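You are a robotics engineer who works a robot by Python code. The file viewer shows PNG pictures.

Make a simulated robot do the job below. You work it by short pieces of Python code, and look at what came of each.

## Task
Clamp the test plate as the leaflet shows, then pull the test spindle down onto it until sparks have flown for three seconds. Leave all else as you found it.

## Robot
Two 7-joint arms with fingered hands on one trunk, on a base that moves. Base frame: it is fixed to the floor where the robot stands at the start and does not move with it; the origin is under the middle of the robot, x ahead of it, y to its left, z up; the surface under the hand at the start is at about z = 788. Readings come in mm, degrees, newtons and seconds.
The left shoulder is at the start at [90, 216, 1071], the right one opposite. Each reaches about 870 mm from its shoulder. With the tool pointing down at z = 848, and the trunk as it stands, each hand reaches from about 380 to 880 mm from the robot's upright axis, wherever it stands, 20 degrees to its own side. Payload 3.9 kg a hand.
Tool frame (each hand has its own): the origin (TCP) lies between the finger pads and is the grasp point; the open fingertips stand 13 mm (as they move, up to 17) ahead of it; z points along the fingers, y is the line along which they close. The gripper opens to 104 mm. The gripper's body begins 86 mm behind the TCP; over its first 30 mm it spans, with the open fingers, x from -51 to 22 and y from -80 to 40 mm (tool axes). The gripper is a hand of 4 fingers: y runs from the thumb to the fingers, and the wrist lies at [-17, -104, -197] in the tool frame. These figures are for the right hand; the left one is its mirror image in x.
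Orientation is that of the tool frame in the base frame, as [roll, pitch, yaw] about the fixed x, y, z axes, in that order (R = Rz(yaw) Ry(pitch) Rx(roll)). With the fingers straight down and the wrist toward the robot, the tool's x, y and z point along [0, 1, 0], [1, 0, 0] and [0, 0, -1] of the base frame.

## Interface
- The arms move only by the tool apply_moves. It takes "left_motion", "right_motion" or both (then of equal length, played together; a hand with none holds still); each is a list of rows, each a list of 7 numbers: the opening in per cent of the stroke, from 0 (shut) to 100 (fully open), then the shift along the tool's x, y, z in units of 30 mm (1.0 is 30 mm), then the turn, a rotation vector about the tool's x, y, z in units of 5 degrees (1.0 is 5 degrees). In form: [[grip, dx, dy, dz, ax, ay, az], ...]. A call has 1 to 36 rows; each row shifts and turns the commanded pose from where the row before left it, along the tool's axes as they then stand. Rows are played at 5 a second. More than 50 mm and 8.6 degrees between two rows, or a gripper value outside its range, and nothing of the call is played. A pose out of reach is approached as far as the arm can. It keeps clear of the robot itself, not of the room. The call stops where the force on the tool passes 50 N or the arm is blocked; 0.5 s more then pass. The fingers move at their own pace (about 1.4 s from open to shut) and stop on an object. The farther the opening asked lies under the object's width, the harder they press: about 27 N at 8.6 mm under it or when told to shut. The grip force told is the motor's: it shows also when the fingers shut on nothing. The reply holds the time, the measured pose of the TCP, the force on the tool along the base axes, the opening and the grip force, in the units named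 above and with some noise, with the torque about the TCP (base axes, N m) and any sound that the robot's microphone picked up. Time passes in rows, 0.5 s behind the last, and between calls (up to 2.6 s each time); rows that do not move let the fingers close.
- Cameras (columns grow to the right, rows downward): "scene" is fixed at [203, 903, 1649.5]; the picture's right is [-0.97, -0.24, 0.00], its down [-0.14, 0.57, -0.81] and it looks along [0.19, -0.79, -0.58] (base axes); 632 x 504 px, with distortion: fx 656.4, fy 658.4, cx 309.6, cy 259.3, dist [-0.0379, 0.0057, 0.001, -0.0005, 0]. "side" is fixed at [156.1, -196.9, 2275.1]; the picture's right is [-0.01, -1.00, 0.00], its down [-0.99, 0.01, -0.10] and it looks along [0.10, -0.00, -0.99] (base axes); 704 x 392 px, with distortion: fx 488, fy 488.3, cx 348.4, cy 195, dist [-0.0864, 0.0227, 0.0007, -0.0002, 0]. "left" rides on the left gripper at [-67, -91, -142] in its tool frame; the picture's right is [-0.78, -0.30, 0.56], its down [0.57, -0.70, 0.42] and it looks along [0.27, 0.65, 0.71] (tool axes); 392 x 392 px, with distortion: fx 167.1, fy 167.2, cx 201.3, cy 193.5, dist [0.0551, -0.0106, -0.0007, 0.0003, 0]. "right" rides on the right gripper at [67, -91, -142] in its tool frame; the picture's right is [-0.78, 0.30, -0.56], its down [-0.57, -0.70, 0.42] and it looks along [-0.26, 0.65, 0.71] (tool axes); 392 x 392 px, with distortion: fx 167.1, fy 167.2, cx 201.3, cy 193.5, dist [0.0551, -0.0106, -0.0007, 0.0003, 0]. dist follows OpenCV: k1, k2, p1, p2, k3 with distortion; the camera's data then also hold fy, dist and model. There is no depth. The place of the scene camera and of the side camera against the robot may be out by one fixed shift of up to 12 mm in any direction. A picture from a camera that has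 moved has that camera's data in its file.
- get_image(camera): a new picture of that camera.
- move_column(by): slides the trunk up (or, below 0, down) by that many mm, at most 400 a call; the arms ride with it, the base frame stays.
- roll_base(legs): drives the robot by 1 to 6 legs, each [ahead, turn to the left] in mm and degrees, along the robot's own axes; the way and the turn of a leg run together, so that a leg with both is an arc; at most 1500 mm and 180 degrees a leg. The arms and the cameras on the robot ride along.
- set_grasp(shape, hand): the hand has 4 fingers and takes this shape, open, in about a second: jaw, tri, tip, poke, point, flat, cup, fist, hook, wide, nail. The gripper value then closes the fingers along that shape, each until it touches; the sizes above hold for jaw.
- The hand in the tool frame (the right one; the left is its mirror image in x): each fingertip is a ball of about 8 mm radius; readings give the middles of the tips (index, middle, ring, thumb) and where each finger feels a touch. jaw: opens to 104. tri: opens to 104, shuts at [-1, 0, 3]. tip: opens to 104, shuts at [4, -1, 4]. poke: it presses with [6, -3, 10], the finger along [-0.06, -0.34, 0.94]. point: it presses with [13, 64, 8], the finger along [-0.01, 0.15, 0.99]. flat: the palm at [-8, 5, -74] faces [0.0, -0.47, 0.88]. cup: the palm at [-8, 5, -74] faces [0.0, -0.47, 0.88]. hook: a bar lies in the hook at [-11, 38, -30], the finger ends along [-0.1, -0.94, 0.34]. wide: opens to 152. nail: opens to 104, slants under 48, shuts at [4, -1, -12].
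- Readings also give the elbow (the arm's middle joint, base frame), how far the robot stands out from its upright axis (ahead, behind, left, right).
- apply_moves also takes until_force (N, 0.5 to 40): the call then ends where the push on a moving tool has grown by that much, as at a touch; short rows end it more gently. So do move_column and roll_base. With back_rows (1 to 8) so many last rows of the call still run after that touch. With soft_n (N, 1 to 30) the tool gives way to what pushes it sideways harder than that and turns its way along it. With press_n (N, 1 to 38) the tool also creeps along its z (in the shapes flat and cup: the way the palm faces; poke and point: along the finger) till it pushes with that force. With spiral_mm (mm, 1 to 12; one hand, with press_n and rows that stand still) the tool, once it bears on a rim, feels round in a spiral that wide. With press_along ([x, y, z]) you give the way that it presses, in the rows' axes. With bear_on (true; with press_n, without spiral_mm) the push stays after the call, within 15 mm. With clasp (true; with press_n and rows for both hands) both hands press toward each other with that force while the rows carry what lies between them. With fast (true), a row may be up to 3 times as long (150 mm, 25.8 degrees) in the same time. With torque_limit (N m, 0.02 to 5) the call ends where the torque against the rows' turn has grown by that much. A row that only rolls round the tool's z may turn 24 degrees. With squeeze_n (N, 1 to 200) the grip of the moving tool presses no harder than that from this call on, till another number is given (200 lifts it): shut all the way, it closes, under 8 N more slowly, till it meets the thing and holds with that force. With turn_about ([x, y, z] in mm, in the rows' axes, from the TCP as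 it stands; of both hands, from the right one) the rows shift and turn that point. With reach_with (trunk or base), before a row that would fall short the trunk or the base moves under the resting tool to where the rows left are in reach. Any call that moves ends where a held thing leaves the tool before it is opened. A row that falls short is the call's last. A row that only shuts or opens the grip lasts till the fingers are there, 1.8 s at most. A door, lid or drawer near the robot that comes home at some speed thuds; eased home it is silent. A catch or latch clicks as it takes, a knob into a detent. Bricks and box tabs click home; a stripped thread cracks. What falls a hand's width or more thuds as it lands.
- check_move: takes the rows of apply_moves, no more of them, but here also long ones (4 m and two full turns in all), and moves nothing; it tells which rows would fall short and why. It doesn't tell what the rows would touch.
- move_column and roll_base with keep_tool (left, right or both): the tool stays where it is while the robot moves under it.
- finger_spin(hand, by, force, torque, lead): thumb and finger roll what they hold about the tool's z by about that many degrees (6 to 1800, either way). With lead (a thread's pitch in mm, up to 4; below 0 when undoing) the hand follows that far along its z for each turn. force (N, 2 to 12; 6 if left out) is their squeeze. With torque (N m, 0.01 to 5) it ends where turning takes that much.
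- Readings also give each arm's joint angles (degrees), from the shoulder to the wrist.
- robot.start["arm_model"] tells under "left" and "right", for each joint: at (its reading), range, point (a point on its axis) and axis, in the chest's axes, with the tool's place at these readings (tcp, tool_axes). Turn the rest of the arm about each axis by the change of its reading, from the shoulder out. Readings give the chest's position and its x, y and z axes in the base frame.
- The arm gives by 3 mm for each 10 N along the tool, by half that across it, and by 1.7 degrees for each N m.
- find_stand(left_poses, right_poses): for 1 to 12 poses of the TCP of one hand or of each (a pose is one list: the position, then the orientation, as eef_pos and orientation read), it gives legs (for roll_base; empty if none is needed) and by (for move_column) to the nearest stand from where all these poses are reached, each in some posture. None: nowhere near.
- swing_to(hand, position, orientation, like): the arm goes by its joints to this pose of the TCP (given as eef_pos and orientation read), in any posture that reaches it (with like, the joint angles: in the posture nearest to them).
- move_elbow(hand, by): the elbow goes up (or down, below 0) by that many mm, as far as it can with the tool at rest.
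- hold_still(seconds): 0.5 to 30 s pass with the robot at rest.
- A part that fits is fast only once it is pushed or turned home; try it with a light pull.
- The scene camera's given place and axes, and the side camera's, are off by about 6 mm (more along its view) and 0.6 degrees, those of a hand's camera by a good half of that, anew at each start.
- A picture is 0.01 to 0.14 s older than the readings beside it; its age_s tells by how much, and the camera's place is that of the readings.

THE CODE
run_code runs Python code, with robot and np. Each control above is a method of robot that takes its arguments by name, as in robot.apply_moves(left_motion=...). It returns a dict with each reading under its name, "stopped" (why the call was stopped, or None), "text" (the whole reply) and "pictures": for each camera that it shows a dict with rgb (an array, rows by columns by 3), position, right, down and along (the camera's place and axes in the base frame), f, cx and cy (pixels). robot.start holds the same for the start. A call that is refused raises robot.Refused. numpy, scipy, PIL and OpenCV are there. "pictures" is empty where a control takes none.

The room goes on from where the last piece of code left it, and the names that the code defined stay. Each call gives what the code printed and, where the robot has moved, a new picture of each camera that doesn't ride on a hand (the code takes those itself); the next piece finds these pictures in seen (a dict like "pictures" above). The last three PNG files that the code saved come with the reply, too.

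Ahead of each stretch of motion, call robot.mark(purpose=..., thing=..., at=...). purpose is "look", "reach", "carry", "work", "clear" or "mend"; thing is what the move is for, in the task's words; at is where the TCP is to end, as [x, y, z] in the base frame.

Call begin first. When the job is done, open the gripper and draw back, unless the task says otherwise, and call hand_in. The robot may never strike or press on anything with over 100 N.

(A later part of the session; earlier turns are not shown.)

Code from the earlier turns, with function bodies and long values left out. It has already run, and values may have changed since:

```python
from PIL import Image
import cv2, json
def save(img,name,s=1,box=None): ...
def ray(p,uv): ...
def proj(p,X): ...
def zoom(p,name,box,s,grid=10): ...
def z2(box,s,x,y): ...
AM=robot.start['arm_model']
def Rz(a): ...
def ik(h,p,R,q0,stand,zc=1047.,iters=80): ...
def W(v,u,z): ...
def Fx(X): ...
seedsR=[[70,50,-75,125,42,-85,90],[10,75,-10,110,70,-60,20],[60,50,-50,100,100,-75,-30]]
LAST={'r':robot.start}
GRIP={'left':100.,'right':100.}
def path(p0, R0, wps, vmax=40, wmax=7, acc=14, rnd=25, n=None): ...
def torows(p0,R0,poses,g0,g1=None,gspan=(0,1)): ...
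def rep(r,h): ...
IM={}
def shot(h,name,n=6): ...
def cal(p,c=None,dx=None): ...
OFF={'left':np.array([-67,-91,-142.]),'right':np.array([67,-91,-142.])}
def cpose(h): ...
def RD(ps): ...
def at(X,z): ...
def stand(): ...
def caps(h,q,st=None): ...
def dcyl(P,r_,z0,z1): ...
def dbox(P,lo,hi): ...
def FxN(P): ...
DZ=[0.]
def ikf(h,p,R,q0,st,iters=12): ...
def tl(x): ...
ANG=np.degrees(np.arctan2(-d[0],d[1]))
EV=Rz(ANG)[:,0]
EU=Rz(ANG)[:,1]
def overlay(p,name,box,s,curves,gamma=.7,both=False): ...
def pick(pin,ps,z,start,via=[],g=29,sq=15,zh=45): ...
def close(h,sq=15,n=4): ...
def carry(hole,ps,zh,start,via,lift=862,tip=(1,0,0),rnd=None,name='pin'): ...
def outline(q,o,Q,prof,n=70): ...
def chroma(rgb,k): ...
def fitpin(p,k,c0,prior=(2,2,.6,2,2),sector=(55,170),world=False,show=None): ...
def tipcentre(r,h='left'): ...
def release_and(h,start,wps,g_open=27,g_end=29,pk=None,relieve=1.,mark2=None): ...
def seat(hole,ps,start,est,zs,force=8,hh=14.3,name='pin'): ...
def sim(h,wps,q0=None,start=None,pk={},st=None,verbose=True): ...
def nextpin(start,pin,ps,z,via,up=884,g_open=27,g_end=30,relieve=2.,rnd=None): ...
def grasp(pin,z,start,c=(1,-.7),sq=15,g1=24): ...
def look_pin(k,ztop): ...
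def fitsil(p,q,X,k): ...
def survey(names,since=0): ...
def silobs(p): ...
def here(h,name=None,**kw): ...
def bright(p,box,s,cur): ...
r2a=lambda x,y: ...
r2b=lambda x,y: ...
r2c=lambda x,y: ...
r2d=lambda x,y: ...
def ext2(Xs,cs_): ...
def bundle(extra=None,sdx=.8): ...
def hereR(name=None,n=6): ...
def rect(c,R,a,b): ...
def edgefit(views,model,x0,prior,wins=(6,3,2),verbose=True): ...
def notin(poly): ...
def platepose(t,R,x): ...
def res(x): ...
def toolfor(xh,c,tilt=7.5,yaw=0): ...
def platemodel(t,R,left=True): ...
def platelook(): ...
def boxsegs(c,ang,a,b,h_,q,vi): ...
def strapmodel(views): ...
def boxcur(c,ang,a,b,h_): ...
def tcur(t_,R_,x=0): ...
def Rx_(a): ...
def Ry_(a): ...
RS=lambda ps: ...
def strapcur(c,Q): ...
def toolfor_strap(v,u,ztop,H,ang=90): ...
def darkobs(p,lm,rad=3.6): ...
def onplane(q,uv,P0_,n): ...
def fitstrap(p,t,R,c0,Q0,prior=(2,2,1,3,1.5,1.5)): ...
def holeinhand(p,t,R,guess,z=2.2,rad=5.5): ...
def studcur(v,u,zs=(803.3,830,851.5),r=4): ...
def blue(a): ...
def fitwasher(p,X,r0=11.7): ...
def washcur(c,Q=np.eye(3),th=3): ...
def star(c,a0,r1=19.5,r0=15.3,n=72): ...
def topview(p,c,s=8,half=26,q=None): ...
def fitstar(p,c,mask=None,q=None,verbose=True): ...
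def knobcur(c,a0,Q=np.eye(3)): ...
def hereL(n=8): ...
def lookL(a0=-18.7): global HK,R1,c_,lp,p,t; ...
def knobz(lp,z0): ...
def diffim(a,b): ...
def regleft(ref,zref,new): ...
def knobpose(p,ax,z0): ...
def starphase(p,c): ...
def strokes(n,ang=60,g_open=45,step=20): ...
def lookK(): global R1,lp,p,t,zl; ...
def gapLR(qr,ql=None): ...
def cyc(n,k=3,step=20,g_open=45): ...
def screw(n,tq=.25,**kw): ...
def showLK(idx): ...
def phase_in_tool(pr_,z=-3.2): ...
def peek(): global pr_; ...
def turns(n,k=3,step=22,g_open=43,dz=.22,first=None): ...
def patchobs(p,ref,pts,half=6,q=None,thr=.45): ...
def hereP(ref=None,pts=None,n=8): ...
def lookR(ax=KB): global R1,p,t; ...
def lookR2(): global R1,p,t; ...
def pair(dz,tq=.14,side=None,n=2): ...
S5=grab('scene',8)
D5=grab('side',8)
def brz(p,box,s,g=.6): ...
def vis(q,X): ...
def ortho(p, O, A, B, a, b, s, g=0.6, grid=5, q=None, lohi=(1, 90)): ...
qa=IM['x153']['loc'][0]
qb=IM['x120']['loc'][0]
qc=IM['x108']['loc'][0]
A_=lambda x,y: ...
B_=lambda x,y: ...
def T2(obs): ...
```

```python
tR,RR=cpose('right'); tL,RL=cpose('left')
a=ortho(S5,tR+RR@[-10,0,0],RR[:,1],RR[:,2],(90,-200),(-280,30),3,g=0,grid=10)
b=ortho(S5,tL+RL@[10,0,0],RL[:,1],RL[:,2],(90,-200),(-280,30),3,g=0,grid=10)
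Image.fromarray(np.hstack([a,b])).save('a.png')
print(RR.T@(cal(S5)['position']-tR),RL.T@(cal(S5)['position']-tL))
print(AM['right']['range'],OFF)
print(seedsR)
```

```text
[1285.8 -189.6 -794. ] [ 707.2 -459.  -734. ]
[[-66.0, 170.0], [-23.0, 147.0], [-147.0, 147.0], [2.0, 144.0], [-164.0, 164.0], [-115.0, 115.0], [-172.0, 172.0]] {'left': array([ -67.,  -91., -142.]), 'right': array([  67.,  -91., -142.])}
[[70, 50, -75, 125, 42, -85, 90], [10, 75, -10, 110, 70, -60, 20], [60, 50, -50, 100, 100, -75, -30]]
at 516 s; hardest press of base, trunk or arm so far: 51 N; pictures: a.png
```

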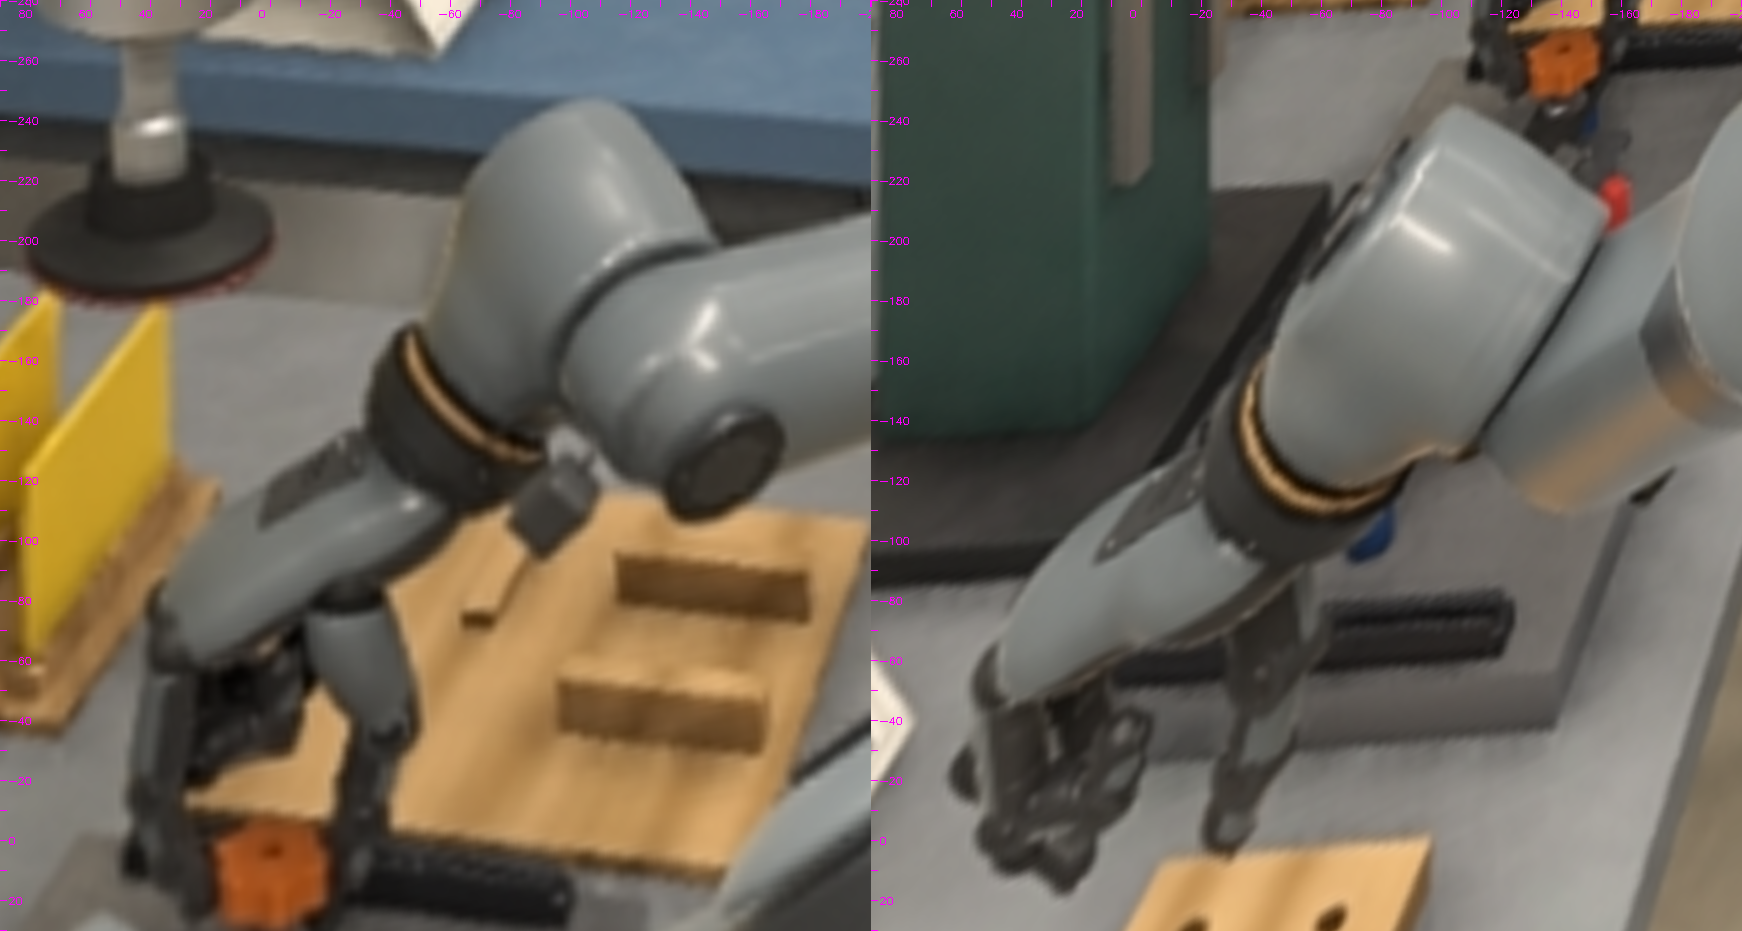

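```python
def RG(psi,th): return RD(psi)@Ry_(th)
def clearance(h,q,st=None):
    P=[];Rr_=[]
    for a,b,r_ in caps(h,q,st):
        for t in np.linspace(0,1,8): P.append(a+(b-a)*t); Rr_.append(r_)
    P=FxN(np.array(P)); Rr_=np.array(Rr_); Q=P+[0,0,DZ[0]]
    o={'disc':dcyl(Q,38,1113,1240),'head':dbox(Q,(-62,-68,1237),(150,68,1500)),'handle':dbox(Q,(-125,-68,1271),(0,68,1303)),'col':dbox(P,(148,-55,780),(300,55,1700)),'sign':dbox(P,(163,-250,975),(250,-55,1140))}
    return min((round(float((v-Rr_).min())),k) for k,v in o.items())
def stF(v,u,hd,zc): X=W(v,u,0); return ((X[0],X[1],hd),zc)
print(RG(0,30).T@EU,RG(90,-30).T@EV, stand())
q_now=np.array(LAST['r']['right_joint angles'])
def chain(st,poses,q=q_now,verbose=True):
    p0,R0=W(60,-300,950),RD(0); q,_,_,_=ik('right',p0,R0,q,st[0],st[1],40); out=[]
    for n,p_,R_ in poses:
        worst=(999,'');we=0;mg=999;m6=999; rg=np.array(AM['right']['range'])
        for pp,RR_ in path(p0,R0,[(p_,R_)]):
            q,e=ikf('right',pp,RR_,q,st,8); c=clearance('right',q,st); worst=min(worst,c); we=max(we,e); mg=min(mg,np.minimum(q-rg[:,0],rg[:,1]-q).min()); m6=min(m6,abs(q[5]))
        p0,R0=p_,R_; out.append((n,worst,we,mg,m6,q))
        if verbose: print('%-8s'%n,worst,c,'err %.1f margin %.0f q6min %.0f'%(we,mg,m6),np.round(q))
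    return out
def plan(thL=-25,thB=30,thR=0,ub=-10):
    return [('pick1',W(168,-380,854),RG(0,thL)),('up',W(160,-380,900),RG(0,thL)),('via',W(-20,-190,950),RG(70,thL)),('via2',W(-40,0,950),RG(90,thL)),('overL',W(-20,185,940),RG(90,thL)),('L',W(0,185,865),RG(90,thL)),('upL',W(-20,185,920),RG(90,thL)),
     ('back',W(-40,-100,920),RG(60,-10)),('back2',W(100,-330,920),RG(10,15)),('pick2',W(218,-380+ub,854),RG(0,thB)),('up',W(218,-380+ub,890),RG(0,thB)),('via',W(95,-330,895),RG(0,thB)),('overB',W(91,ub,892),RG(0,thB)),('B',W(91,ub,865),RG(0,thB)),('upB',W(91,ub-20,905),RG(0,thB)),
     ('via',W(100,-330,910),RG(0,15)),('pick3',W(268,-380,854),RG(0,thR)),('up',W(268,-380,890),RG(0,thR)),('overR',W(0,-185,892),RG(90,thR)),('R',W(0,-185,865),RG(90,thR))]
for st in [stF(-440,60,-25,1200),stF(-420,20,-21,1150)]:
    print(st); chain(st,plan())
```

```text
[0.9 0.  0.5] [-0.9 -0.   0.5] ((np.float64(-131.4), np.float64(-63.7), np.float64(-21.199180635264774)), np.float64(1237.2))
((np.float64(-42.892196684749095), np.float64(-124.98244830919712), -25), 1200)
pick1    (63, 'sign') (63, 'sign') err 0.0 margin 22 q6min 60 [ 37.  51. -50.  88.  21. -60.  31.]
up       (63, 'sign') (67, 'sign') err 0.0 margin 49 q6min 61 [ 38.  55. -47.  95.  25. -65.  30.]
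via      (67, 'sign') (169, 'disc') err 5.9 margin 1 q6min 35 [ 26.  91. -43. 143.  65. -35. -21.]
via2     (30, 'disc') (30, 'disc') err 21.2 margin 1 q6min 36 [ 40.  56. -58. 142.  52. -56. -21.]
overL    (3, 'disc') (28, 'disc') err 0.0 margin 2 q6min 57 [ 53.  19. -71. 118.  36. -65.  -6.]
L        (24, 'disc') (39, 'disc') err 0.0 margin 27 q6min 55 [ 49.  18. -76. 108.  32. -55. -10.]
upL      (27, 'disc') (28, 'disc') err 0.0 margin 27 q6min 56 [ 51.  19. -73. 117.  34. -63.  -7.]
back     (2, 'disc') (98, 'disc') err 0.0 margin 2 q6min 58 [ 26.  66. -46. 142.  52. -58.  -0.]
back2    (102, 'disc') (136, 'sign') err 0.0 margin 3 q6min 51 [ 28.  67. -30. 102.  79. -53.  12.]
pick2    (128, 'sign') (139, 'sign') err 0.0 margin 33 q6min 53 [ 55.  39. -30.  35.  94. -58. -19.]
up       (139, 'sign') (139, 'sign') err 0.0 margin 35 q6min 58 [ 52.  43. -31.  45.  93. -59. -11.]
via      (136, 'sign') (162, 'sign') err 0.0 margin 45 q6min 47 [ 22.  65. -26.  99.  88. -47.  16.]
overB    (46, 'disc') (47, 'disc') err 0.0 margin 28 q6min 44 [ 29.  36. -50. 114.  30. -56.  66.]
B        (52, 'disc') (74, 'disc') err 0.0 margin 31 q6min 53 [ 28.  35. -52. 111.  28. -53.  66.]
upB      (34, 'disc') (34, 'disc') err 0.0 margin 28 q6min 53 [ 29.  39. -48. 116.  34. -57.  65.]
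via      (35, 'disc') (136, 'sign') err 0.0 margin 27 q6min 49 [ 26.  69. -34. 106.  68. -49.  29.]
pick3    (36, 'sign') (36, 'sign') err 0.0 margin 39 q6min 45 [ 58.  37. -50.  47.  63. -45.   6.]
up       (36, 'sign') (36, 'sign') err 0.0 margin 46 q6min 46 [ 58.  40. -49.  52.  62. -49.   8.]
overR    (37, 'sign') (105, 'sign') err 0.0 margin 32 q6min 50 [ 36.  63. -40. 112. 101. -72. -57.]
R        (105, 'sign') (105, 'sign') err 0.0 margin 32 q6min 71 [ 35.  61. -42. 110.  99. -71. -59.]
((np.float64(-32.78453243307127), np.float64(-168.5465978289037), -21), 1150)
pick1    (63, 'sign') (63, 'sign') err 0.0 margin 11 q6min 70 [ 34.  60. -46. 104.  24. -70.  37.]
up       (63, 'sign') (67, 'sign') err 0.0 margin 35 q6min 70 [ 35.  64. -43. 109.  29. -74.  35.]
via      (67, 'sign') (163, 'sign') err 113.4 margin 1 q6min 26 [  4. 111. -13. 143.  69. -26.  -8.]
via2     (31, 'disc') (31, 'disc') err 116.3 margin 1 q6min 33 [ 35.  46. -48. 143.  48. -74. -15.]
overL    (3, 'disc') (29, 'disc') err 33.9 margin 1 q6min 75 [ 53.  12. -66. 120.  34. -76.  -4.]
L        (25, 'disc') (39, 'disc') err 0.0 margin 25 q6min 66 [ 48.  14. -71. 113.  29. -66.  -6.]
upL      (28, 'disc') (29, 'disc') err 0.0 margin 25 q6min 67 [ 51.  13. -68. 119.  32. -74.  -3.]
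back     (2, 'disc') (123, 'disc') err 57.5 margin 1 q6min 74 [ 14.  48. -31. 143.  47. -81.  -0.]
back2    (120, 'sign') (136, 'sign') err 51.9 margin 1 q6min 81 [ 14.  44.   1. 115.  60. -81.  13.]
pick2    (128, 'sign') (139, 'sign') err 0.0 margin 31 q6min 70 [ 33.  38.  -3.  71.  67. -70.   2.]
up       (139, 'sign') (139, 'sign') err 0.0 margin 42 q6min 70 [ 34.  39.  -2.  75.  67. -73.   5.]
via      (136, 'sign') (162, 'sign') err 0.0 margin 31 q6min 73 [  7.  40.   5. 113.  65. -75.  20.]
overB    (46, 'disc') (47, 'disc') err 0.0 margin 18 q6min 73 [ 18.  20. -37. 122.  20. -75.  57.]
B        (52, 'disc') (69, 'disc') err 0.0 margin 23 q6min 71 [ 16.  20. -39. 120.  19. -71.  56.]
upB      (34, 'disc') (34, 'disc') err 0.0 margin 20 q6min 72 [ 19.  22. -34. 124.  24. -77.  56.]
via      (35, 'disc') (136, 'sign') err 0.0 margin 17 q6min 77 [ 11.  46.  -3. 118.  53. -77.  25.]
pick3    (38, 'sign') (38, 'sign') err 0.0 margin 27 q6min 63 [ 42.  39. -25.  72.  42. -63.  12.]
up       (38, 'sign') (38, 'sign') err 0.0 margin 48 q6min 64 [ 44.  40. -23.  74.  43. -67.  13.]
overR    (38, 'sign') (102, 'sign') err 0.0 margin 20 q6min 68 [ 21.  53. -18. 124.  91. -87. -45.]
R        (102, 'sign') (102, 'sign') err 0.0 margin 20 q6min 84 [ 20.  53. -21. 123.  89. -84. -47.]
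at 516 s; hardest press of base, trunk or arm so far: 51 N; pictures: none, as the robot has not moved
```

```python
def plan(thL=-35,thB=25,thR=0,ub=-10):
    return [('pick1',W(168,-380,853),RG(0,thL)),('up',W(165,-380,890),RG(0,thL)),('via',W(20,-230,945),RG(45,thL)),('via2',W(-35,-40,945),RG(90,thL)),('via3',W(-35,150,945),RG(90,thL)),('overL',W(0,185,890),RG(90,thL)),('L',W(0,185,865),RG(90,thL)),('upL',W(-40,185,905),RG(90,thL)),
     ('back',W(-40,-100,910),RG(60,-20)),('back2',W(100,-330,920),RG(10,15)),('pick2',W(218,-380+ub,854),RG(0,thB)),('up',W(218,-380+ub,890),RG(0,thB)),('via',W(95,-330,895),RG(0,thB)),('overB',W(91,ub,892),RG(0,thB)),('B',W(91,ub,865),RG(0,thB)),('upB',W(91,ub-20,905),RG(0,thB)),
     ('via',W(100,-330,910),RG(0,15)),('pick3',W(268,-380,854),RG(0,thR)),('up',W(268,-380,890),RG(0,thR)),('overR',W(0,-185,892),RG(90,thR)),('R',W(0,-185,865),RG(90,thR))]
import time
s0,z0=stand(); t0=time.time()
for d in (50,75,100):
  for dh in (0,-10):
    for zc in (1237,1190):
        hd=s0[2]+dh/2; st=((s0[0]+d*np.cos(np.radians(hd)),s0[1]+d*np.sin(np.radians(hd)),s0[2]+dh),zc)
        o=chain(st,plan(),verbose=False)
        print(d,dh,zc,'clear',min((x[1],x[0]) for x in o),'err',max((round(x[2],1),x[0]) for x in o),'q4 max',max((round(x[5][3]),x[0]) for x in o),'min',min((round(x[5][3]),x[0]) for x in o),'q6',min((round(x[4]),x[0]) for x in o),'mg',sorted((round(x[3]),x[0]) for x in o)[:3])
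print(time.time()-t0)
```

```text
50 0 1237 clear ((-16, 'sign'), 'overR') err (np.float64(1355.2), 'pick2') q4 max (137, 'via2') min (3, 'pick2') q6 (1, 'overB') mg [(1, 'overR'), (1, 'pick2'), (1, 'pick3')]
50 0 1190 clear ((-34, 'sign'), 'up') err (np.float64(1485.0), 'up') q4 max (143, 'up') min (3, 'B') q6 (35, 'via2') mg [(1, 'B'), (1, 'R'), (1, 'overB')]
50 -10 1237 clear ((5, 'sign'), 'pick2') err (np.float64(1392.5), 'pick3') q4 max (143, 'pick2') min (3, 'B') q6 (26, 'up') mg [(1, 'B'), (1, 'R'), (1, 'overB')]
50 -10 1190 clear ((31, 'disc'), 'upB') err (np.float64(1383.4), 'pick3') q4 max (134, 'via2') min (3, 'R') q6 (24, 'pick2') mg [(1, 'R'), (1, 'overR'), (1, 'pick2')]
75 0 1237 clear ((9, 'handle'), 'via') err (np.float64(1297.7), 'pick3') q4 max (141, 'via2') min (3, 'pick2') q6 (4, 'via') mg [(1, 'B'), (1, 'overB'), (1, 'pick2')]
75 0 1190 clear ((33, 'disc'), 'upB') err (np.float64(29.6), 'via2') q4 max (143, 'via2') min (14, 'pick2') q6 (35, 'via2') mg [(1, 'back'), (1, 'back2'), (1, 'via2')]
75 -10 1237 clear ((-106, 'head'), 'pick3') err (np.float64(1346.1), 'overR') q4 max (143, 'up') min (3, 'R') q6 (7, 'pick3') mg [(1, 'R'), (1, 'overB'), (1, 'overR')]
75 -10 1190 clear ((37, 'disc'), 'via3') err (np.float64(1362.2), 'pick3') q4 max (138, 'via2') min (3, 'B') q6 (38, 'via2') mg [(1, 'B'), (1, 'R'), (1, 'overB')]
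100 0 1237 clear ((33, 'disc'), 'upB') err (np.float64(19.8), 'via2') q4 max (143, 'via2') min (21, 'pick2') q6 (28, 'overB') mg [(1, 'via2'), (1, 'via3'), (2, 'back')]
100 0 1190 clear ((33, 'disc'), 'upB') err (np.float64(77.1), 'via2') q4 max (143, 'via2') min (44, 'pick2') q6 (34, 'via2') mg [(1, 'back'), (1, 'back2'), (1, 'via2')]
100 -10 1237 clear ((20, 'head'), 'pick2') err (np.float64(1350.5), 'pick3') q4 max (138, 'via2') min (3, 'B') q6 (34, 'via2') mg [(1, 'B'), (1, 'R'), (1, 'overB')]
100 -10 1190 clear ((25, 'disc'), 'upB') err (np.float64(1341.0), 'pick3') q4 max (143, 'via2') min (3, 'R') q6 (40, 'via2') mg [(1, 'B'), (1, 'R'), (1, 'overB')]
3.631096124649048
at 516 s; hardest press of base, trunk or arm so far: 51 N; pictures: none, as the robot has not moved
```

```python
ims=[]
for kl,kr in [('lq2','x70'),('x61','x60')]:
    _,t_,R_=IM[kr]['loc']; print(kr,IM[kr]['rd']['right_shape'],IM[kr]['rd']['right_fingertips'],R_.T@(IM[kl]['loc'][0]['position']-t_))
    ims.append(ortho(IM[kl],t_+R_@[-11,0,0],R_[:,1],R_[:,2],(90,-90),(-130,30),4,g=.7,grid=10))
Image.fromarray(np.hstack(ims)).save('a.png')
print(RL.T@(cal(D5)['position']-tL))
b=ortho(D5,tL+RL@[0,0,-28],RL[:,0],-RL[:,1],(-70,80),(-90,60),5,g=0,grid=10); Image.fromarray(b).save('b.png')
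_,t_,R_=IM['x70']['loc']
print([(k,IM[k]['rd']['right_shape'],IM[k]['rd']['left_shape']) for k in ['r0','r1','r2','x53','x56','x66']])
```

```text
x70 tri [[9.4, 19.5, 3.6], [-12.3, 19.5, 4.0], [-30.0, -4.5, -65.9], [1.0, -18.4, 1.7]] [ 167.6 -111.7 -172.6]
x60 tri [[10.6, 40.0, 3.0], [-11.2, 32.0, 3.6], [-30.2, -3.9, -64.3], [0.3, -39.3, 2.9]] [ 291.  -133.6 -186.3]
[ -352.1  -164.6 -1352.3]
Traceback (most recent call last):
  File "code178", line 10, in <module>
    print([(k,IM[k]['rd']['right_shape'],IM[k]['rd']['left_shape']) for k in ['r0','r1','r2','x53','x56','x66']])
              ~~~~~^^^^^^
KeyError: 'rd'
at 516 s; hardest press of base, trunk or arm so far: 51 N; pictures: a.png, b.png
```

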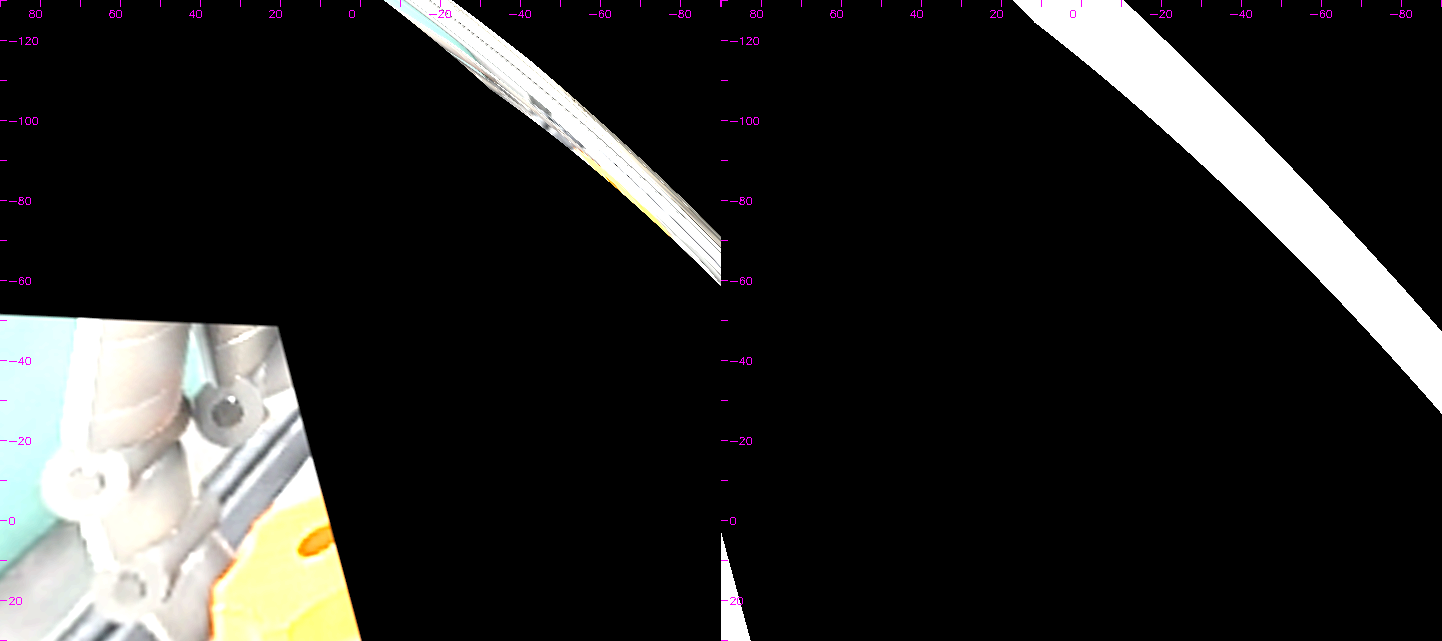

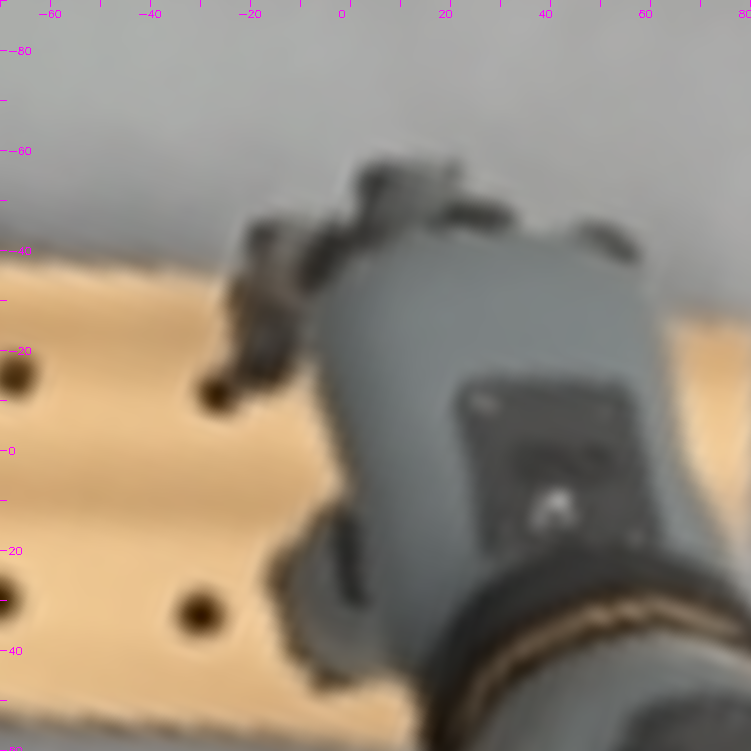

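```python
def planA(thB=20,ub=-35):
    return [('pre',W(240,-385,930),RG(0,0)),('pick1',W(268,-380,857),RG(0,0)),('up',W(268,-380,950),RG(0,0)),('via',W(120,-340,950),RG(15,0)),('overR',W(0,-185,892),RG(90,0)),('R',W(0,-185,868),RG(90,0)),('upR',W(0,-185,915),RG(90,0)),
     ('pre2',W(200,-380+ub,915),RG(0,thB)),('pick2',W(218,-380+ub,856),RG(0,thB)),('up',W(218,-380+ub,950),RG(0,thB)),('via',W(95,-330,950),RG(0,thB)),('via',W(90,-200,925),RG(0,thB)),('overB',W(91,ub,892),RG(0,thB)),('B',W(91,ub,867),RG(0,thB)),('upB',W(85,ub-20,915),RG(0,thB)),
     ('via',W(80,-250,925),RG(0,0)),('pick3',W(168,-380,844),RG(0,-35))]
for d,zc in [(110,1237),(125,1237),(110,1190),(125,1190)]:
    hd=s0[2]; st=((s0[0]+d*np.cos(np.radians(hd)),s0[1]+d*np.sin(np.radians(hd)),hd),zc); print(d,zc,Fx(np.r_[st[0][:2],0]))
    o=chain(st,planA(),verbose=(d,zc) in[(125,1237),(110,1190)])
    print('  clear',min((x[1],x[0]) for x in o),'err',max((round(x[2],1),x[0]) for x in o),'q4',max((round(x[5][3]),x[0]) for x in o),min((round(x[5][3]),x[0]) for x in o),'q6',min((round(x[4]),x[0]) for x in o))
```

```text
110 1237 [-431.4   84.2    0. ]
  clear ((24, 'disc'), 'upB') err (np.float64(0.0), 'via') q4 (121, 'via') (36, 'pick2') q6 (42, 'via')
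125 1237 [-416.5   82.2    0. ]
pre      (50, 'sign') (50, 'sign') err 0.0 margin 20 q6min 54 [ 41.  54. -36.  74.  58. -54.  12.]
pick1    (36, 'sign') (36, 'sign') err 0.0 margin 53 q6min 45 [ 46.  43. -41.  55.  58. -45.   5.]
up       (36, 'sign') (37, 'sign') err 0.0 margin 54 q6min 46 [ 48.  51. -37.  67.  59. -55.  10.]
via      (38, 'sign') (111, 'sign') err 0.0 margin 37 q6min 52 [ 19.  73. -25. 107.  68. -52.   8.]
overR    (98, 'sign') (106, 'sign') err 0.0 margin 28 q6min 51 [ 20.  67. -31. 116.  99. -71. -62.]
R        (106, 'sign') (106, 'sign') err 0.0 margin 29 q6min 69 [ 20.  65. -33. 113.  97. -69. -64.]
upR      (105, 'sign') (105, 'sign') err 0.0 margin 27 q6min 70 [ 21.  69. -29. 117. 101. -72. -60.]
pre2     (87, 'sign') (142, 'sign') err 0.0 margin 27 q6min 53 [ 38.  59. -31.  65.  90. -53.  -6.]
pick2    (137, 'sign') (137, 'sign') err 0.0 margin 46 q6min 51 [ 43.  49. -32.  48.  91. -51. -17.]
up       (137, 'sign') (137, 'sign') err 0.0 margin 47 q6min 51 [ 43.  58. -31.  63.  90. -57.  -5.]
via      (126, 'sign') (147, 'sign') err 0.0 margin 35 q6min 41 [ 12.  81. -23. 109.  84. -41.  22.]
via      (88, 'sign') (88, 'sign') err 0.0 margin 23 q6min 40 [ 14.  70. -33. 121.  52. -45.  49.]
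overB    (42, 'disc') (45, 'disc') err 0.0 margin 21 q6min 45 [ 22.  45. -49. 120.  23. -59.  66.]
B        (48, 'disc') (62, 'disc') err 0.0 margin 25 q6min 56 [ 20.  44. -50. 117.  21. -56.  65.]
upB      (24, 'disc') (24, 'disc') err 0.0 margin 20 q6min 56 [ 21.  50. -46. 124.  28. -60.  65.]
via      (24, 'disc') (99, 'sign') err 0.0 margin 18 q6min 56 [ 16.  73. -36. 124.  37. -56.  50.]
pick3    (45, 'sign') (45, 'sign') err 0.0 margin 21 q6min 56 [ 31.  56. -55.  89.   8. -58.  41.]
  clear ((24, 'disc'), 'upB') err (np.float64(0.0), 'via') q4 (124, 'via') (48, 'pick2') q6 (40, 'via')
110 1190 [-431.4   84.2    0. ]
pre      (50, 'sign') (50, 'sign') err 0.0 margin 20 q6min 59 [ 46.  54. -35.  72.  60. -59.  11.]
pick1    (36, 'sign') (36, 'sign') err 0.0 margin 53 q6min 50 [ 50.  44. -39.  55.  60. -50.   4.]
up       (36, 'sign') (36, 'sign') err 0.0 margin 54 q6min 51 [ 53.  50. -37.  63.  61. -60.   8.]
via      (37, 'sign') (111, 'sign') err 0.0 margin 38 q6min 58 [ 24.  73. -22. 106.  72. -58.   7.]
overR    (98, 'sign') (105, 'sign') err 0.0 margin 28 q6min 58 [ 23.  66. -26. 116. 102. -77. -59.]
R        (105, 'sign') (105, 'sign') err 0.0 margin 29 q6min 75 [ 23.  65. -28. 114. 100. -75. -60.]
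upR      (105, 'sign') (105, 'sign') err 0.0 margin 27 q6min 75 [ 25.  68. -24. 117. 104. -78. -57.]
pre2     (87, 'sign') (142, 'sign') err 0.0 margin 28 q6min 58 [ 42.  59. -29.  64.  89. -58.  -4.]
pick2    (137, 'sign') (137, 'sign') err 0.0 margin 47 q6min 55 [ 46.  50. -31.  49.  89. -55. -13.]
up       (137, 'sign') (137, 'sign') err 0.0 margin 48 q6min 56 [ 48.  58. -29.  60.  88. -62.  -4.]
via      (126, 'sign') (147, 'sign') err 0.0 margin 35 q6min 48 [ 15.  81. -19. 109.  86. -48.  23.]
via      (88, 'sign') (88, 'sign') err 0.0 margin 22 q6min 46 [ 19.  72. -30. 122.  59. -49.  49.]
overB    (42, 'disc') (46, 'disc') err 0.0 margin 20 q6min 50 [ 28.  48. -48. 122.  30. -62.  67.]
B        (49, 'disc') (62, 'disc') err 0.0 margin 22 q6min 59 [ 27.  47. -50. 120.  28. -59.  67.]
upB      (24, 'disc') (24, 'disc') err 0.0 margin 18 q6min 60 [ 28.  53. -44. 126.  35. -63.  66.]
via      (24, 'disc') (99, 'sign') err 0.0 margin 17 q6min 59 [ 22.  76. -35. 125.  46. -59.  49.]
pick3    (45, 'sign') (45, 'sign') err 0.0 margin 20 q6min 60 [ 35.  60. -55.  92.  14. -61.  38.]
  clear ((24, 'disc'), 'upB') err (np.float64(0.0), 'via') q4 (126, 'upB') (49, 'pick2') q6 (46, 'via')
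125 1190 [-416.5   82.2    0. ]
  clear ((24, 'disc'), 'upB') err (np.float64(0.0), 'via') q4 (129, 'upB') (57, 'pick2') q6 (45, 'via')
at 516 s; hardest press of base, trunk or arm so far: 51 N; pictures: none, as the robot has not moved
```

```python
t0_,R0_=cpose('right'); print(Fx(t0_))
tgt=W(144,-363,925)
wps=[(at(t0_,905),R0_),(W(70,-260,925),RD(4)),(tgt,RD(0))]
sim('right',wps,start=(t0_,R0_))
robot.mark(purpose='clear',thing='right knob',at=list(map(float,at(t0_,905))))
poses=path(t0_,R0_,wps); rows=[[47,0,0,0,0,0,0]]+torows(t0_,R0_,poses,47,None,(0,1))
print(len(rows)); print(robot.check_move(right_motion=rows)['text'])
robot.mark(purpose='reach',thing='rear guard in the rack',at=list(map(float,tgt)))
r=robot.apply_moves(right_motion=rows); GRIP['right']=47; rep(r,'right')
if not r['stopped']:
    r=robot.set_grasp(shape='jaw',hand='right'); GRIP['right']=100; rep(r,'right'); print(r['right_fingertips'])
p=shot('right','g1',6); save(p,'a.png',3)
```

```text
[   2.3 -107.3  862.1]
clear (86, 'disc') at [  14.6 -135.2  908.6] end (101, 'sign') ikerr 0.0 min|q6| 53 maxdq 10 margin 30 [ 46.2  48.2 -36.4  64.3  57.5 -53.4   8.3]
12
every row is in reach
right fingertips at the last pose, as now bent (base frame): [[446.0, -669.0, 921.0], [420.0, -683.0, 982.0], [413.0, -701.0, 989.0], [400.0, -673.0, 923.0]]
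t 520.0 right F [ 144.1 -364.2  923.9] base [426.0, -673.8, 923.9] [-179.7, 0.1, 76.2] force [-0.3, -0.4, 0.4] w 49.2 ff 0.0 stop None
   q [45.5, 47.5, -34.7, 64.4, 56.3, -54.4, 7.9] elbowF [-311.5 -330.8 1122.6]
   extra {"right joints allow a turn about the tool's z of": [90.0, -30.0], 'hardest press of base, trunk or arm so far': '51 N', 'stops so far': 1}
t 520.9 right F [ 143.8 -364.4  923.6] base [425.7, -674.0, 923.6] [-179.8, 0.2, 76.2] force [0.0, -0.3, 0.2] w 92.1 ff 0.0 stop None
   q [45.4, 47.5, -34.7, 64.5, 56.1, -54.3, 8.1] elbowF [-306.4 -331.1 1125.2]
   extra {'hardest press of base, trunk or arm so far': '51 N', 'stops so far': 1}
[[13.0, 58.1, 2.7], [-10.4, 53.3, 5.1], [-33.6, 53.4, 1.2], [0.1, -59.0, 1.7]]
at 522 s; hardest press of base, trunk or arm so far: 51 N; pictures: scene, side, a.png
```

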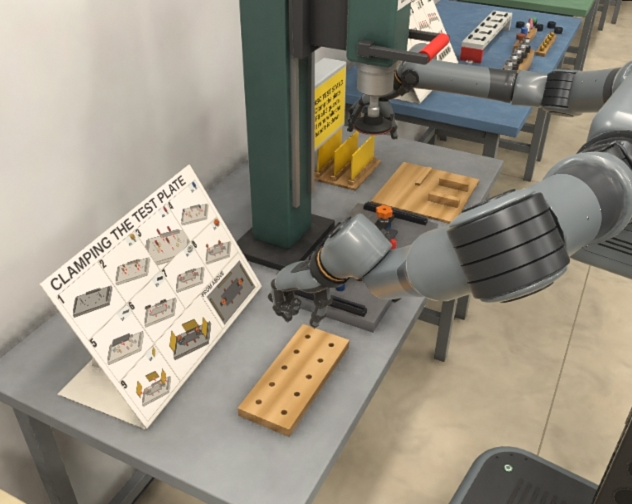

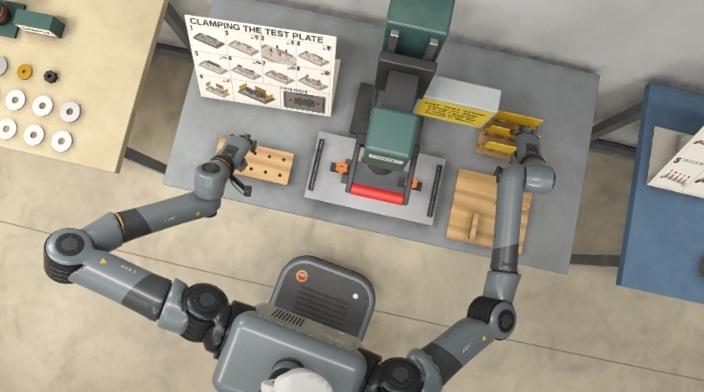

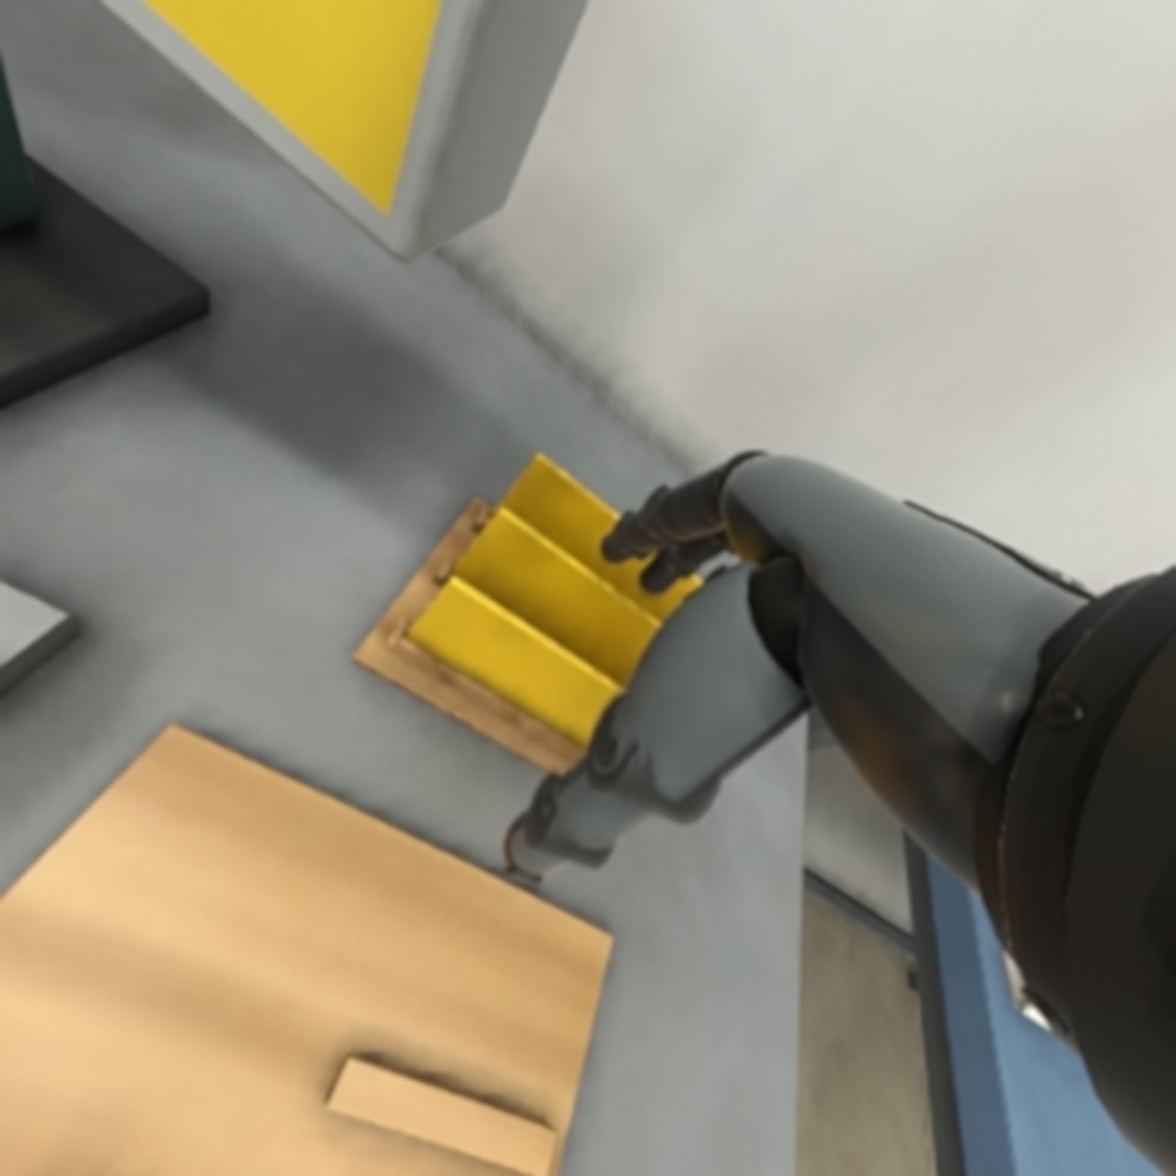

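```python
def gcorn(v,u,yaw,zt,L=150,H=80,T=4,lean=0):
    Q=Rz(ANG+yaw)@Ry_(lean); c=W(v,u,zt); return lambda i,j,k: c+Q@[i*T/2,j*L/2,-k*H]
def gcur(*a,**k):
    P_=gcorn(*a,**k); return [np.array([P_(i,1,1),P_(i,1,0),P_(i,0,0),P_(i,-1,0),P_(i,-1,1)]) for i in(-1,1)]
G0=[(169.5,-379.5,0,872.5),(219.5,-379.5,0,872.5),(269.5,-379.5,0,872.5)]
def gview(k,s=5,G=G0,**kw):
    p_=IM[k]; q=p_['loc'][0] if 'loc' in p_ else cal(p_); cur=sum([gcur(*g,**kw) for g in G],[]); uv=proj(q,np.vstack(cur)); c=(uv.min(0)+uv.max(0))/2
    x0_,y0_=int(np.clip(c[0]-75,0,242)),int(np.clip(c[1]-75,0,242)); return overlay(p_,None,(x0_,y0_,x0_+150,y0_+150),s,cur,1)
Image.fromarray(np.vstack([np.hstack([gview(k,4) for k in ks]) for ks in (['x108','x111','g1'],['x142','x66','x120'])])).save('a.png')
```

```text
at 522 s; hardest press of base, trunk or arm so far: 51 N; pictures: a.png
```

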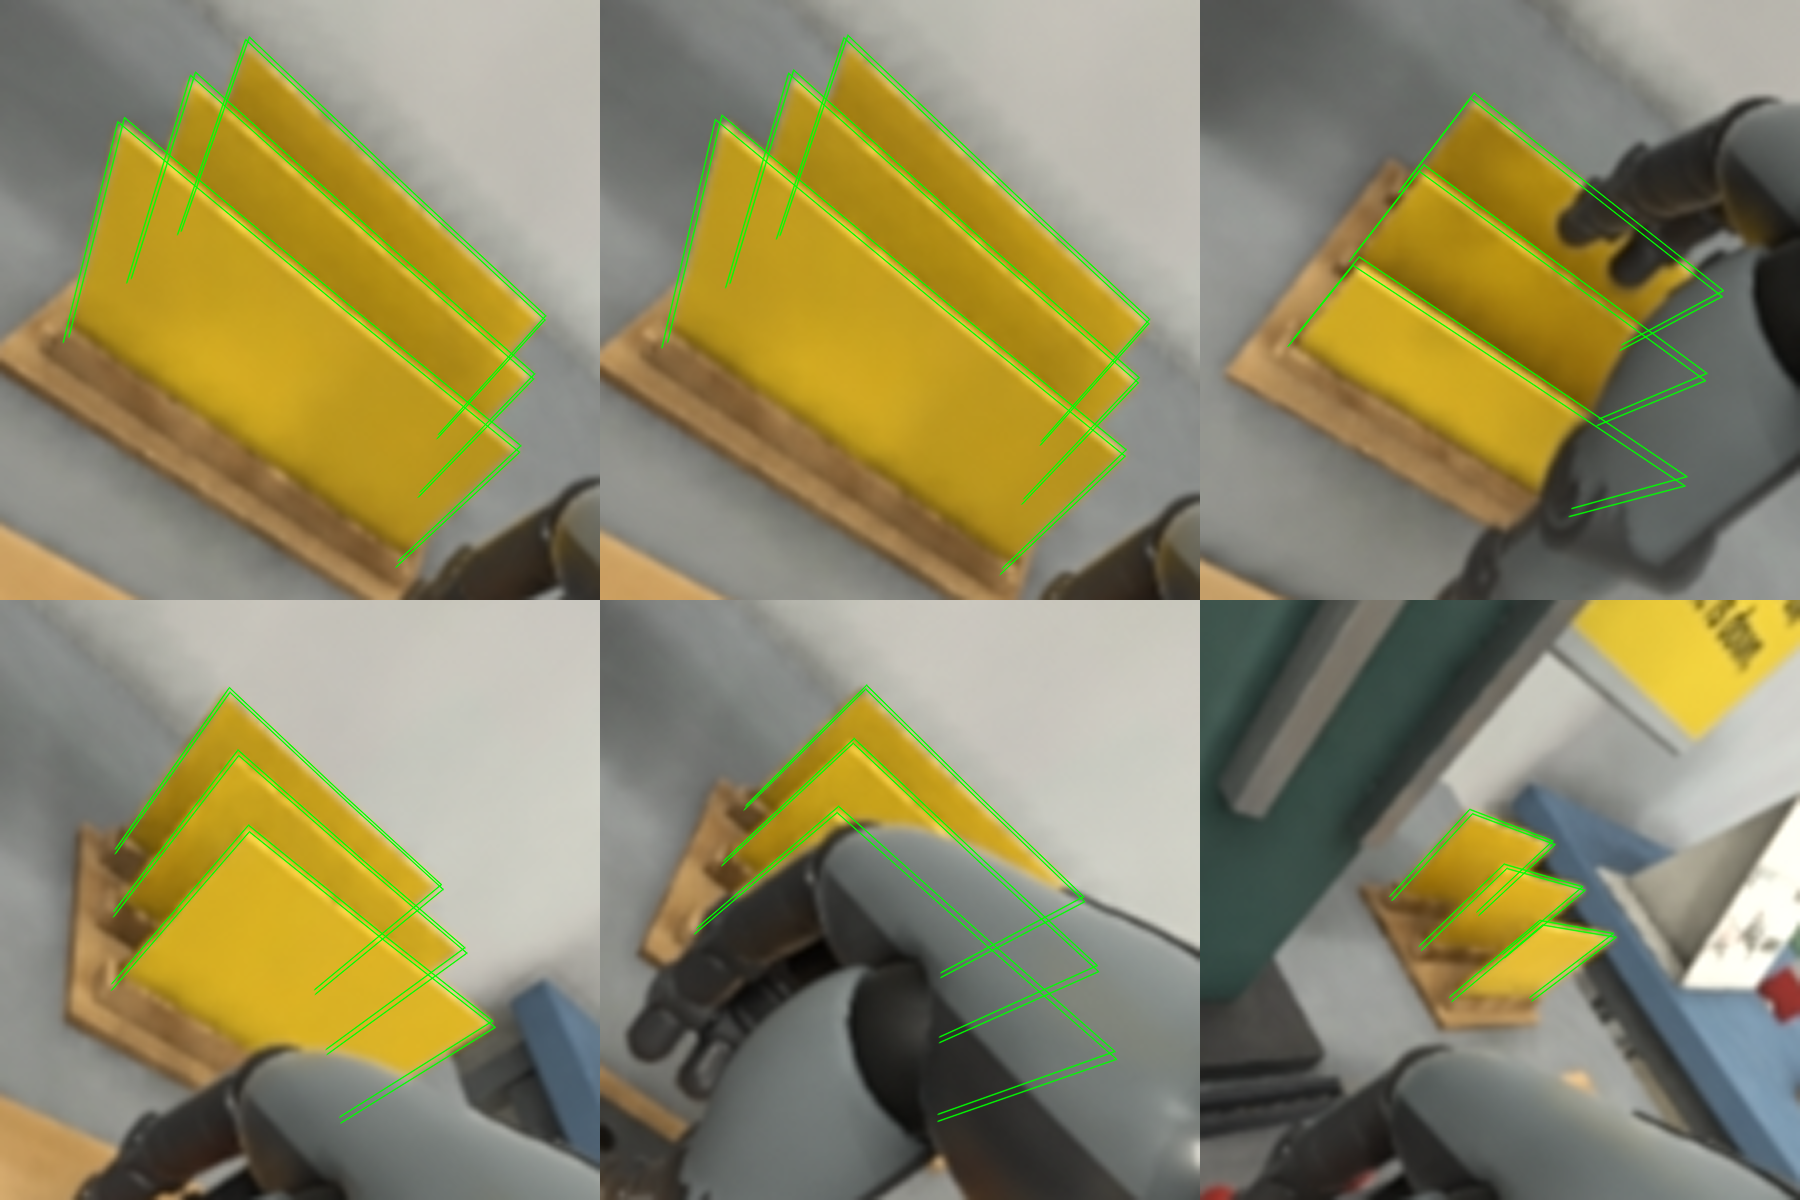

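```python
robot.mark(purpose='reach',thing='rear guard in the rack',at=list(map(float,W(268,-380,924))))
r=robot.roll_base(legs=[[125,0]]); rep(r,'right'); print(r['robot x, y, heading'],Fx(r['left_eef_pos']),r['right_fingertips'])
p=shot('right','g2',6); overlay(p,'a.png',(0,0,392,392),3,sum([gcur(*g) for g in G0],[]),1)
```

```text
t 523.6 right F [ 263.4 -380.2  922.9] base [538.3, -717.3, 922.9] [-179.8, 0.2, 76.3] force [-0.1, 0.3, -0.1] w 92.9 ff 0.0 stop None
   q [45.4, 47.5, -34.7, 64.6, 56.1, -54.3, 8.1] elbowF [-188.3 -348.1 1125.3]
   extra {'hardest press of base, trunk or arm so far': '51 N', 'stops so far': 1}
[-16.2, -107.1, -21.2] [ 83.3 353.4 929.6] [[11.5, 58.9, 3.0], [-11.0, 60.6, 4.7], [-34.6, 58.4, 0.2], [-0.3, -60.0, 1.3]]
at 524 s; hardest press of base, trunk or arm so far: 51 N; pictures: scene, side, a.png
```

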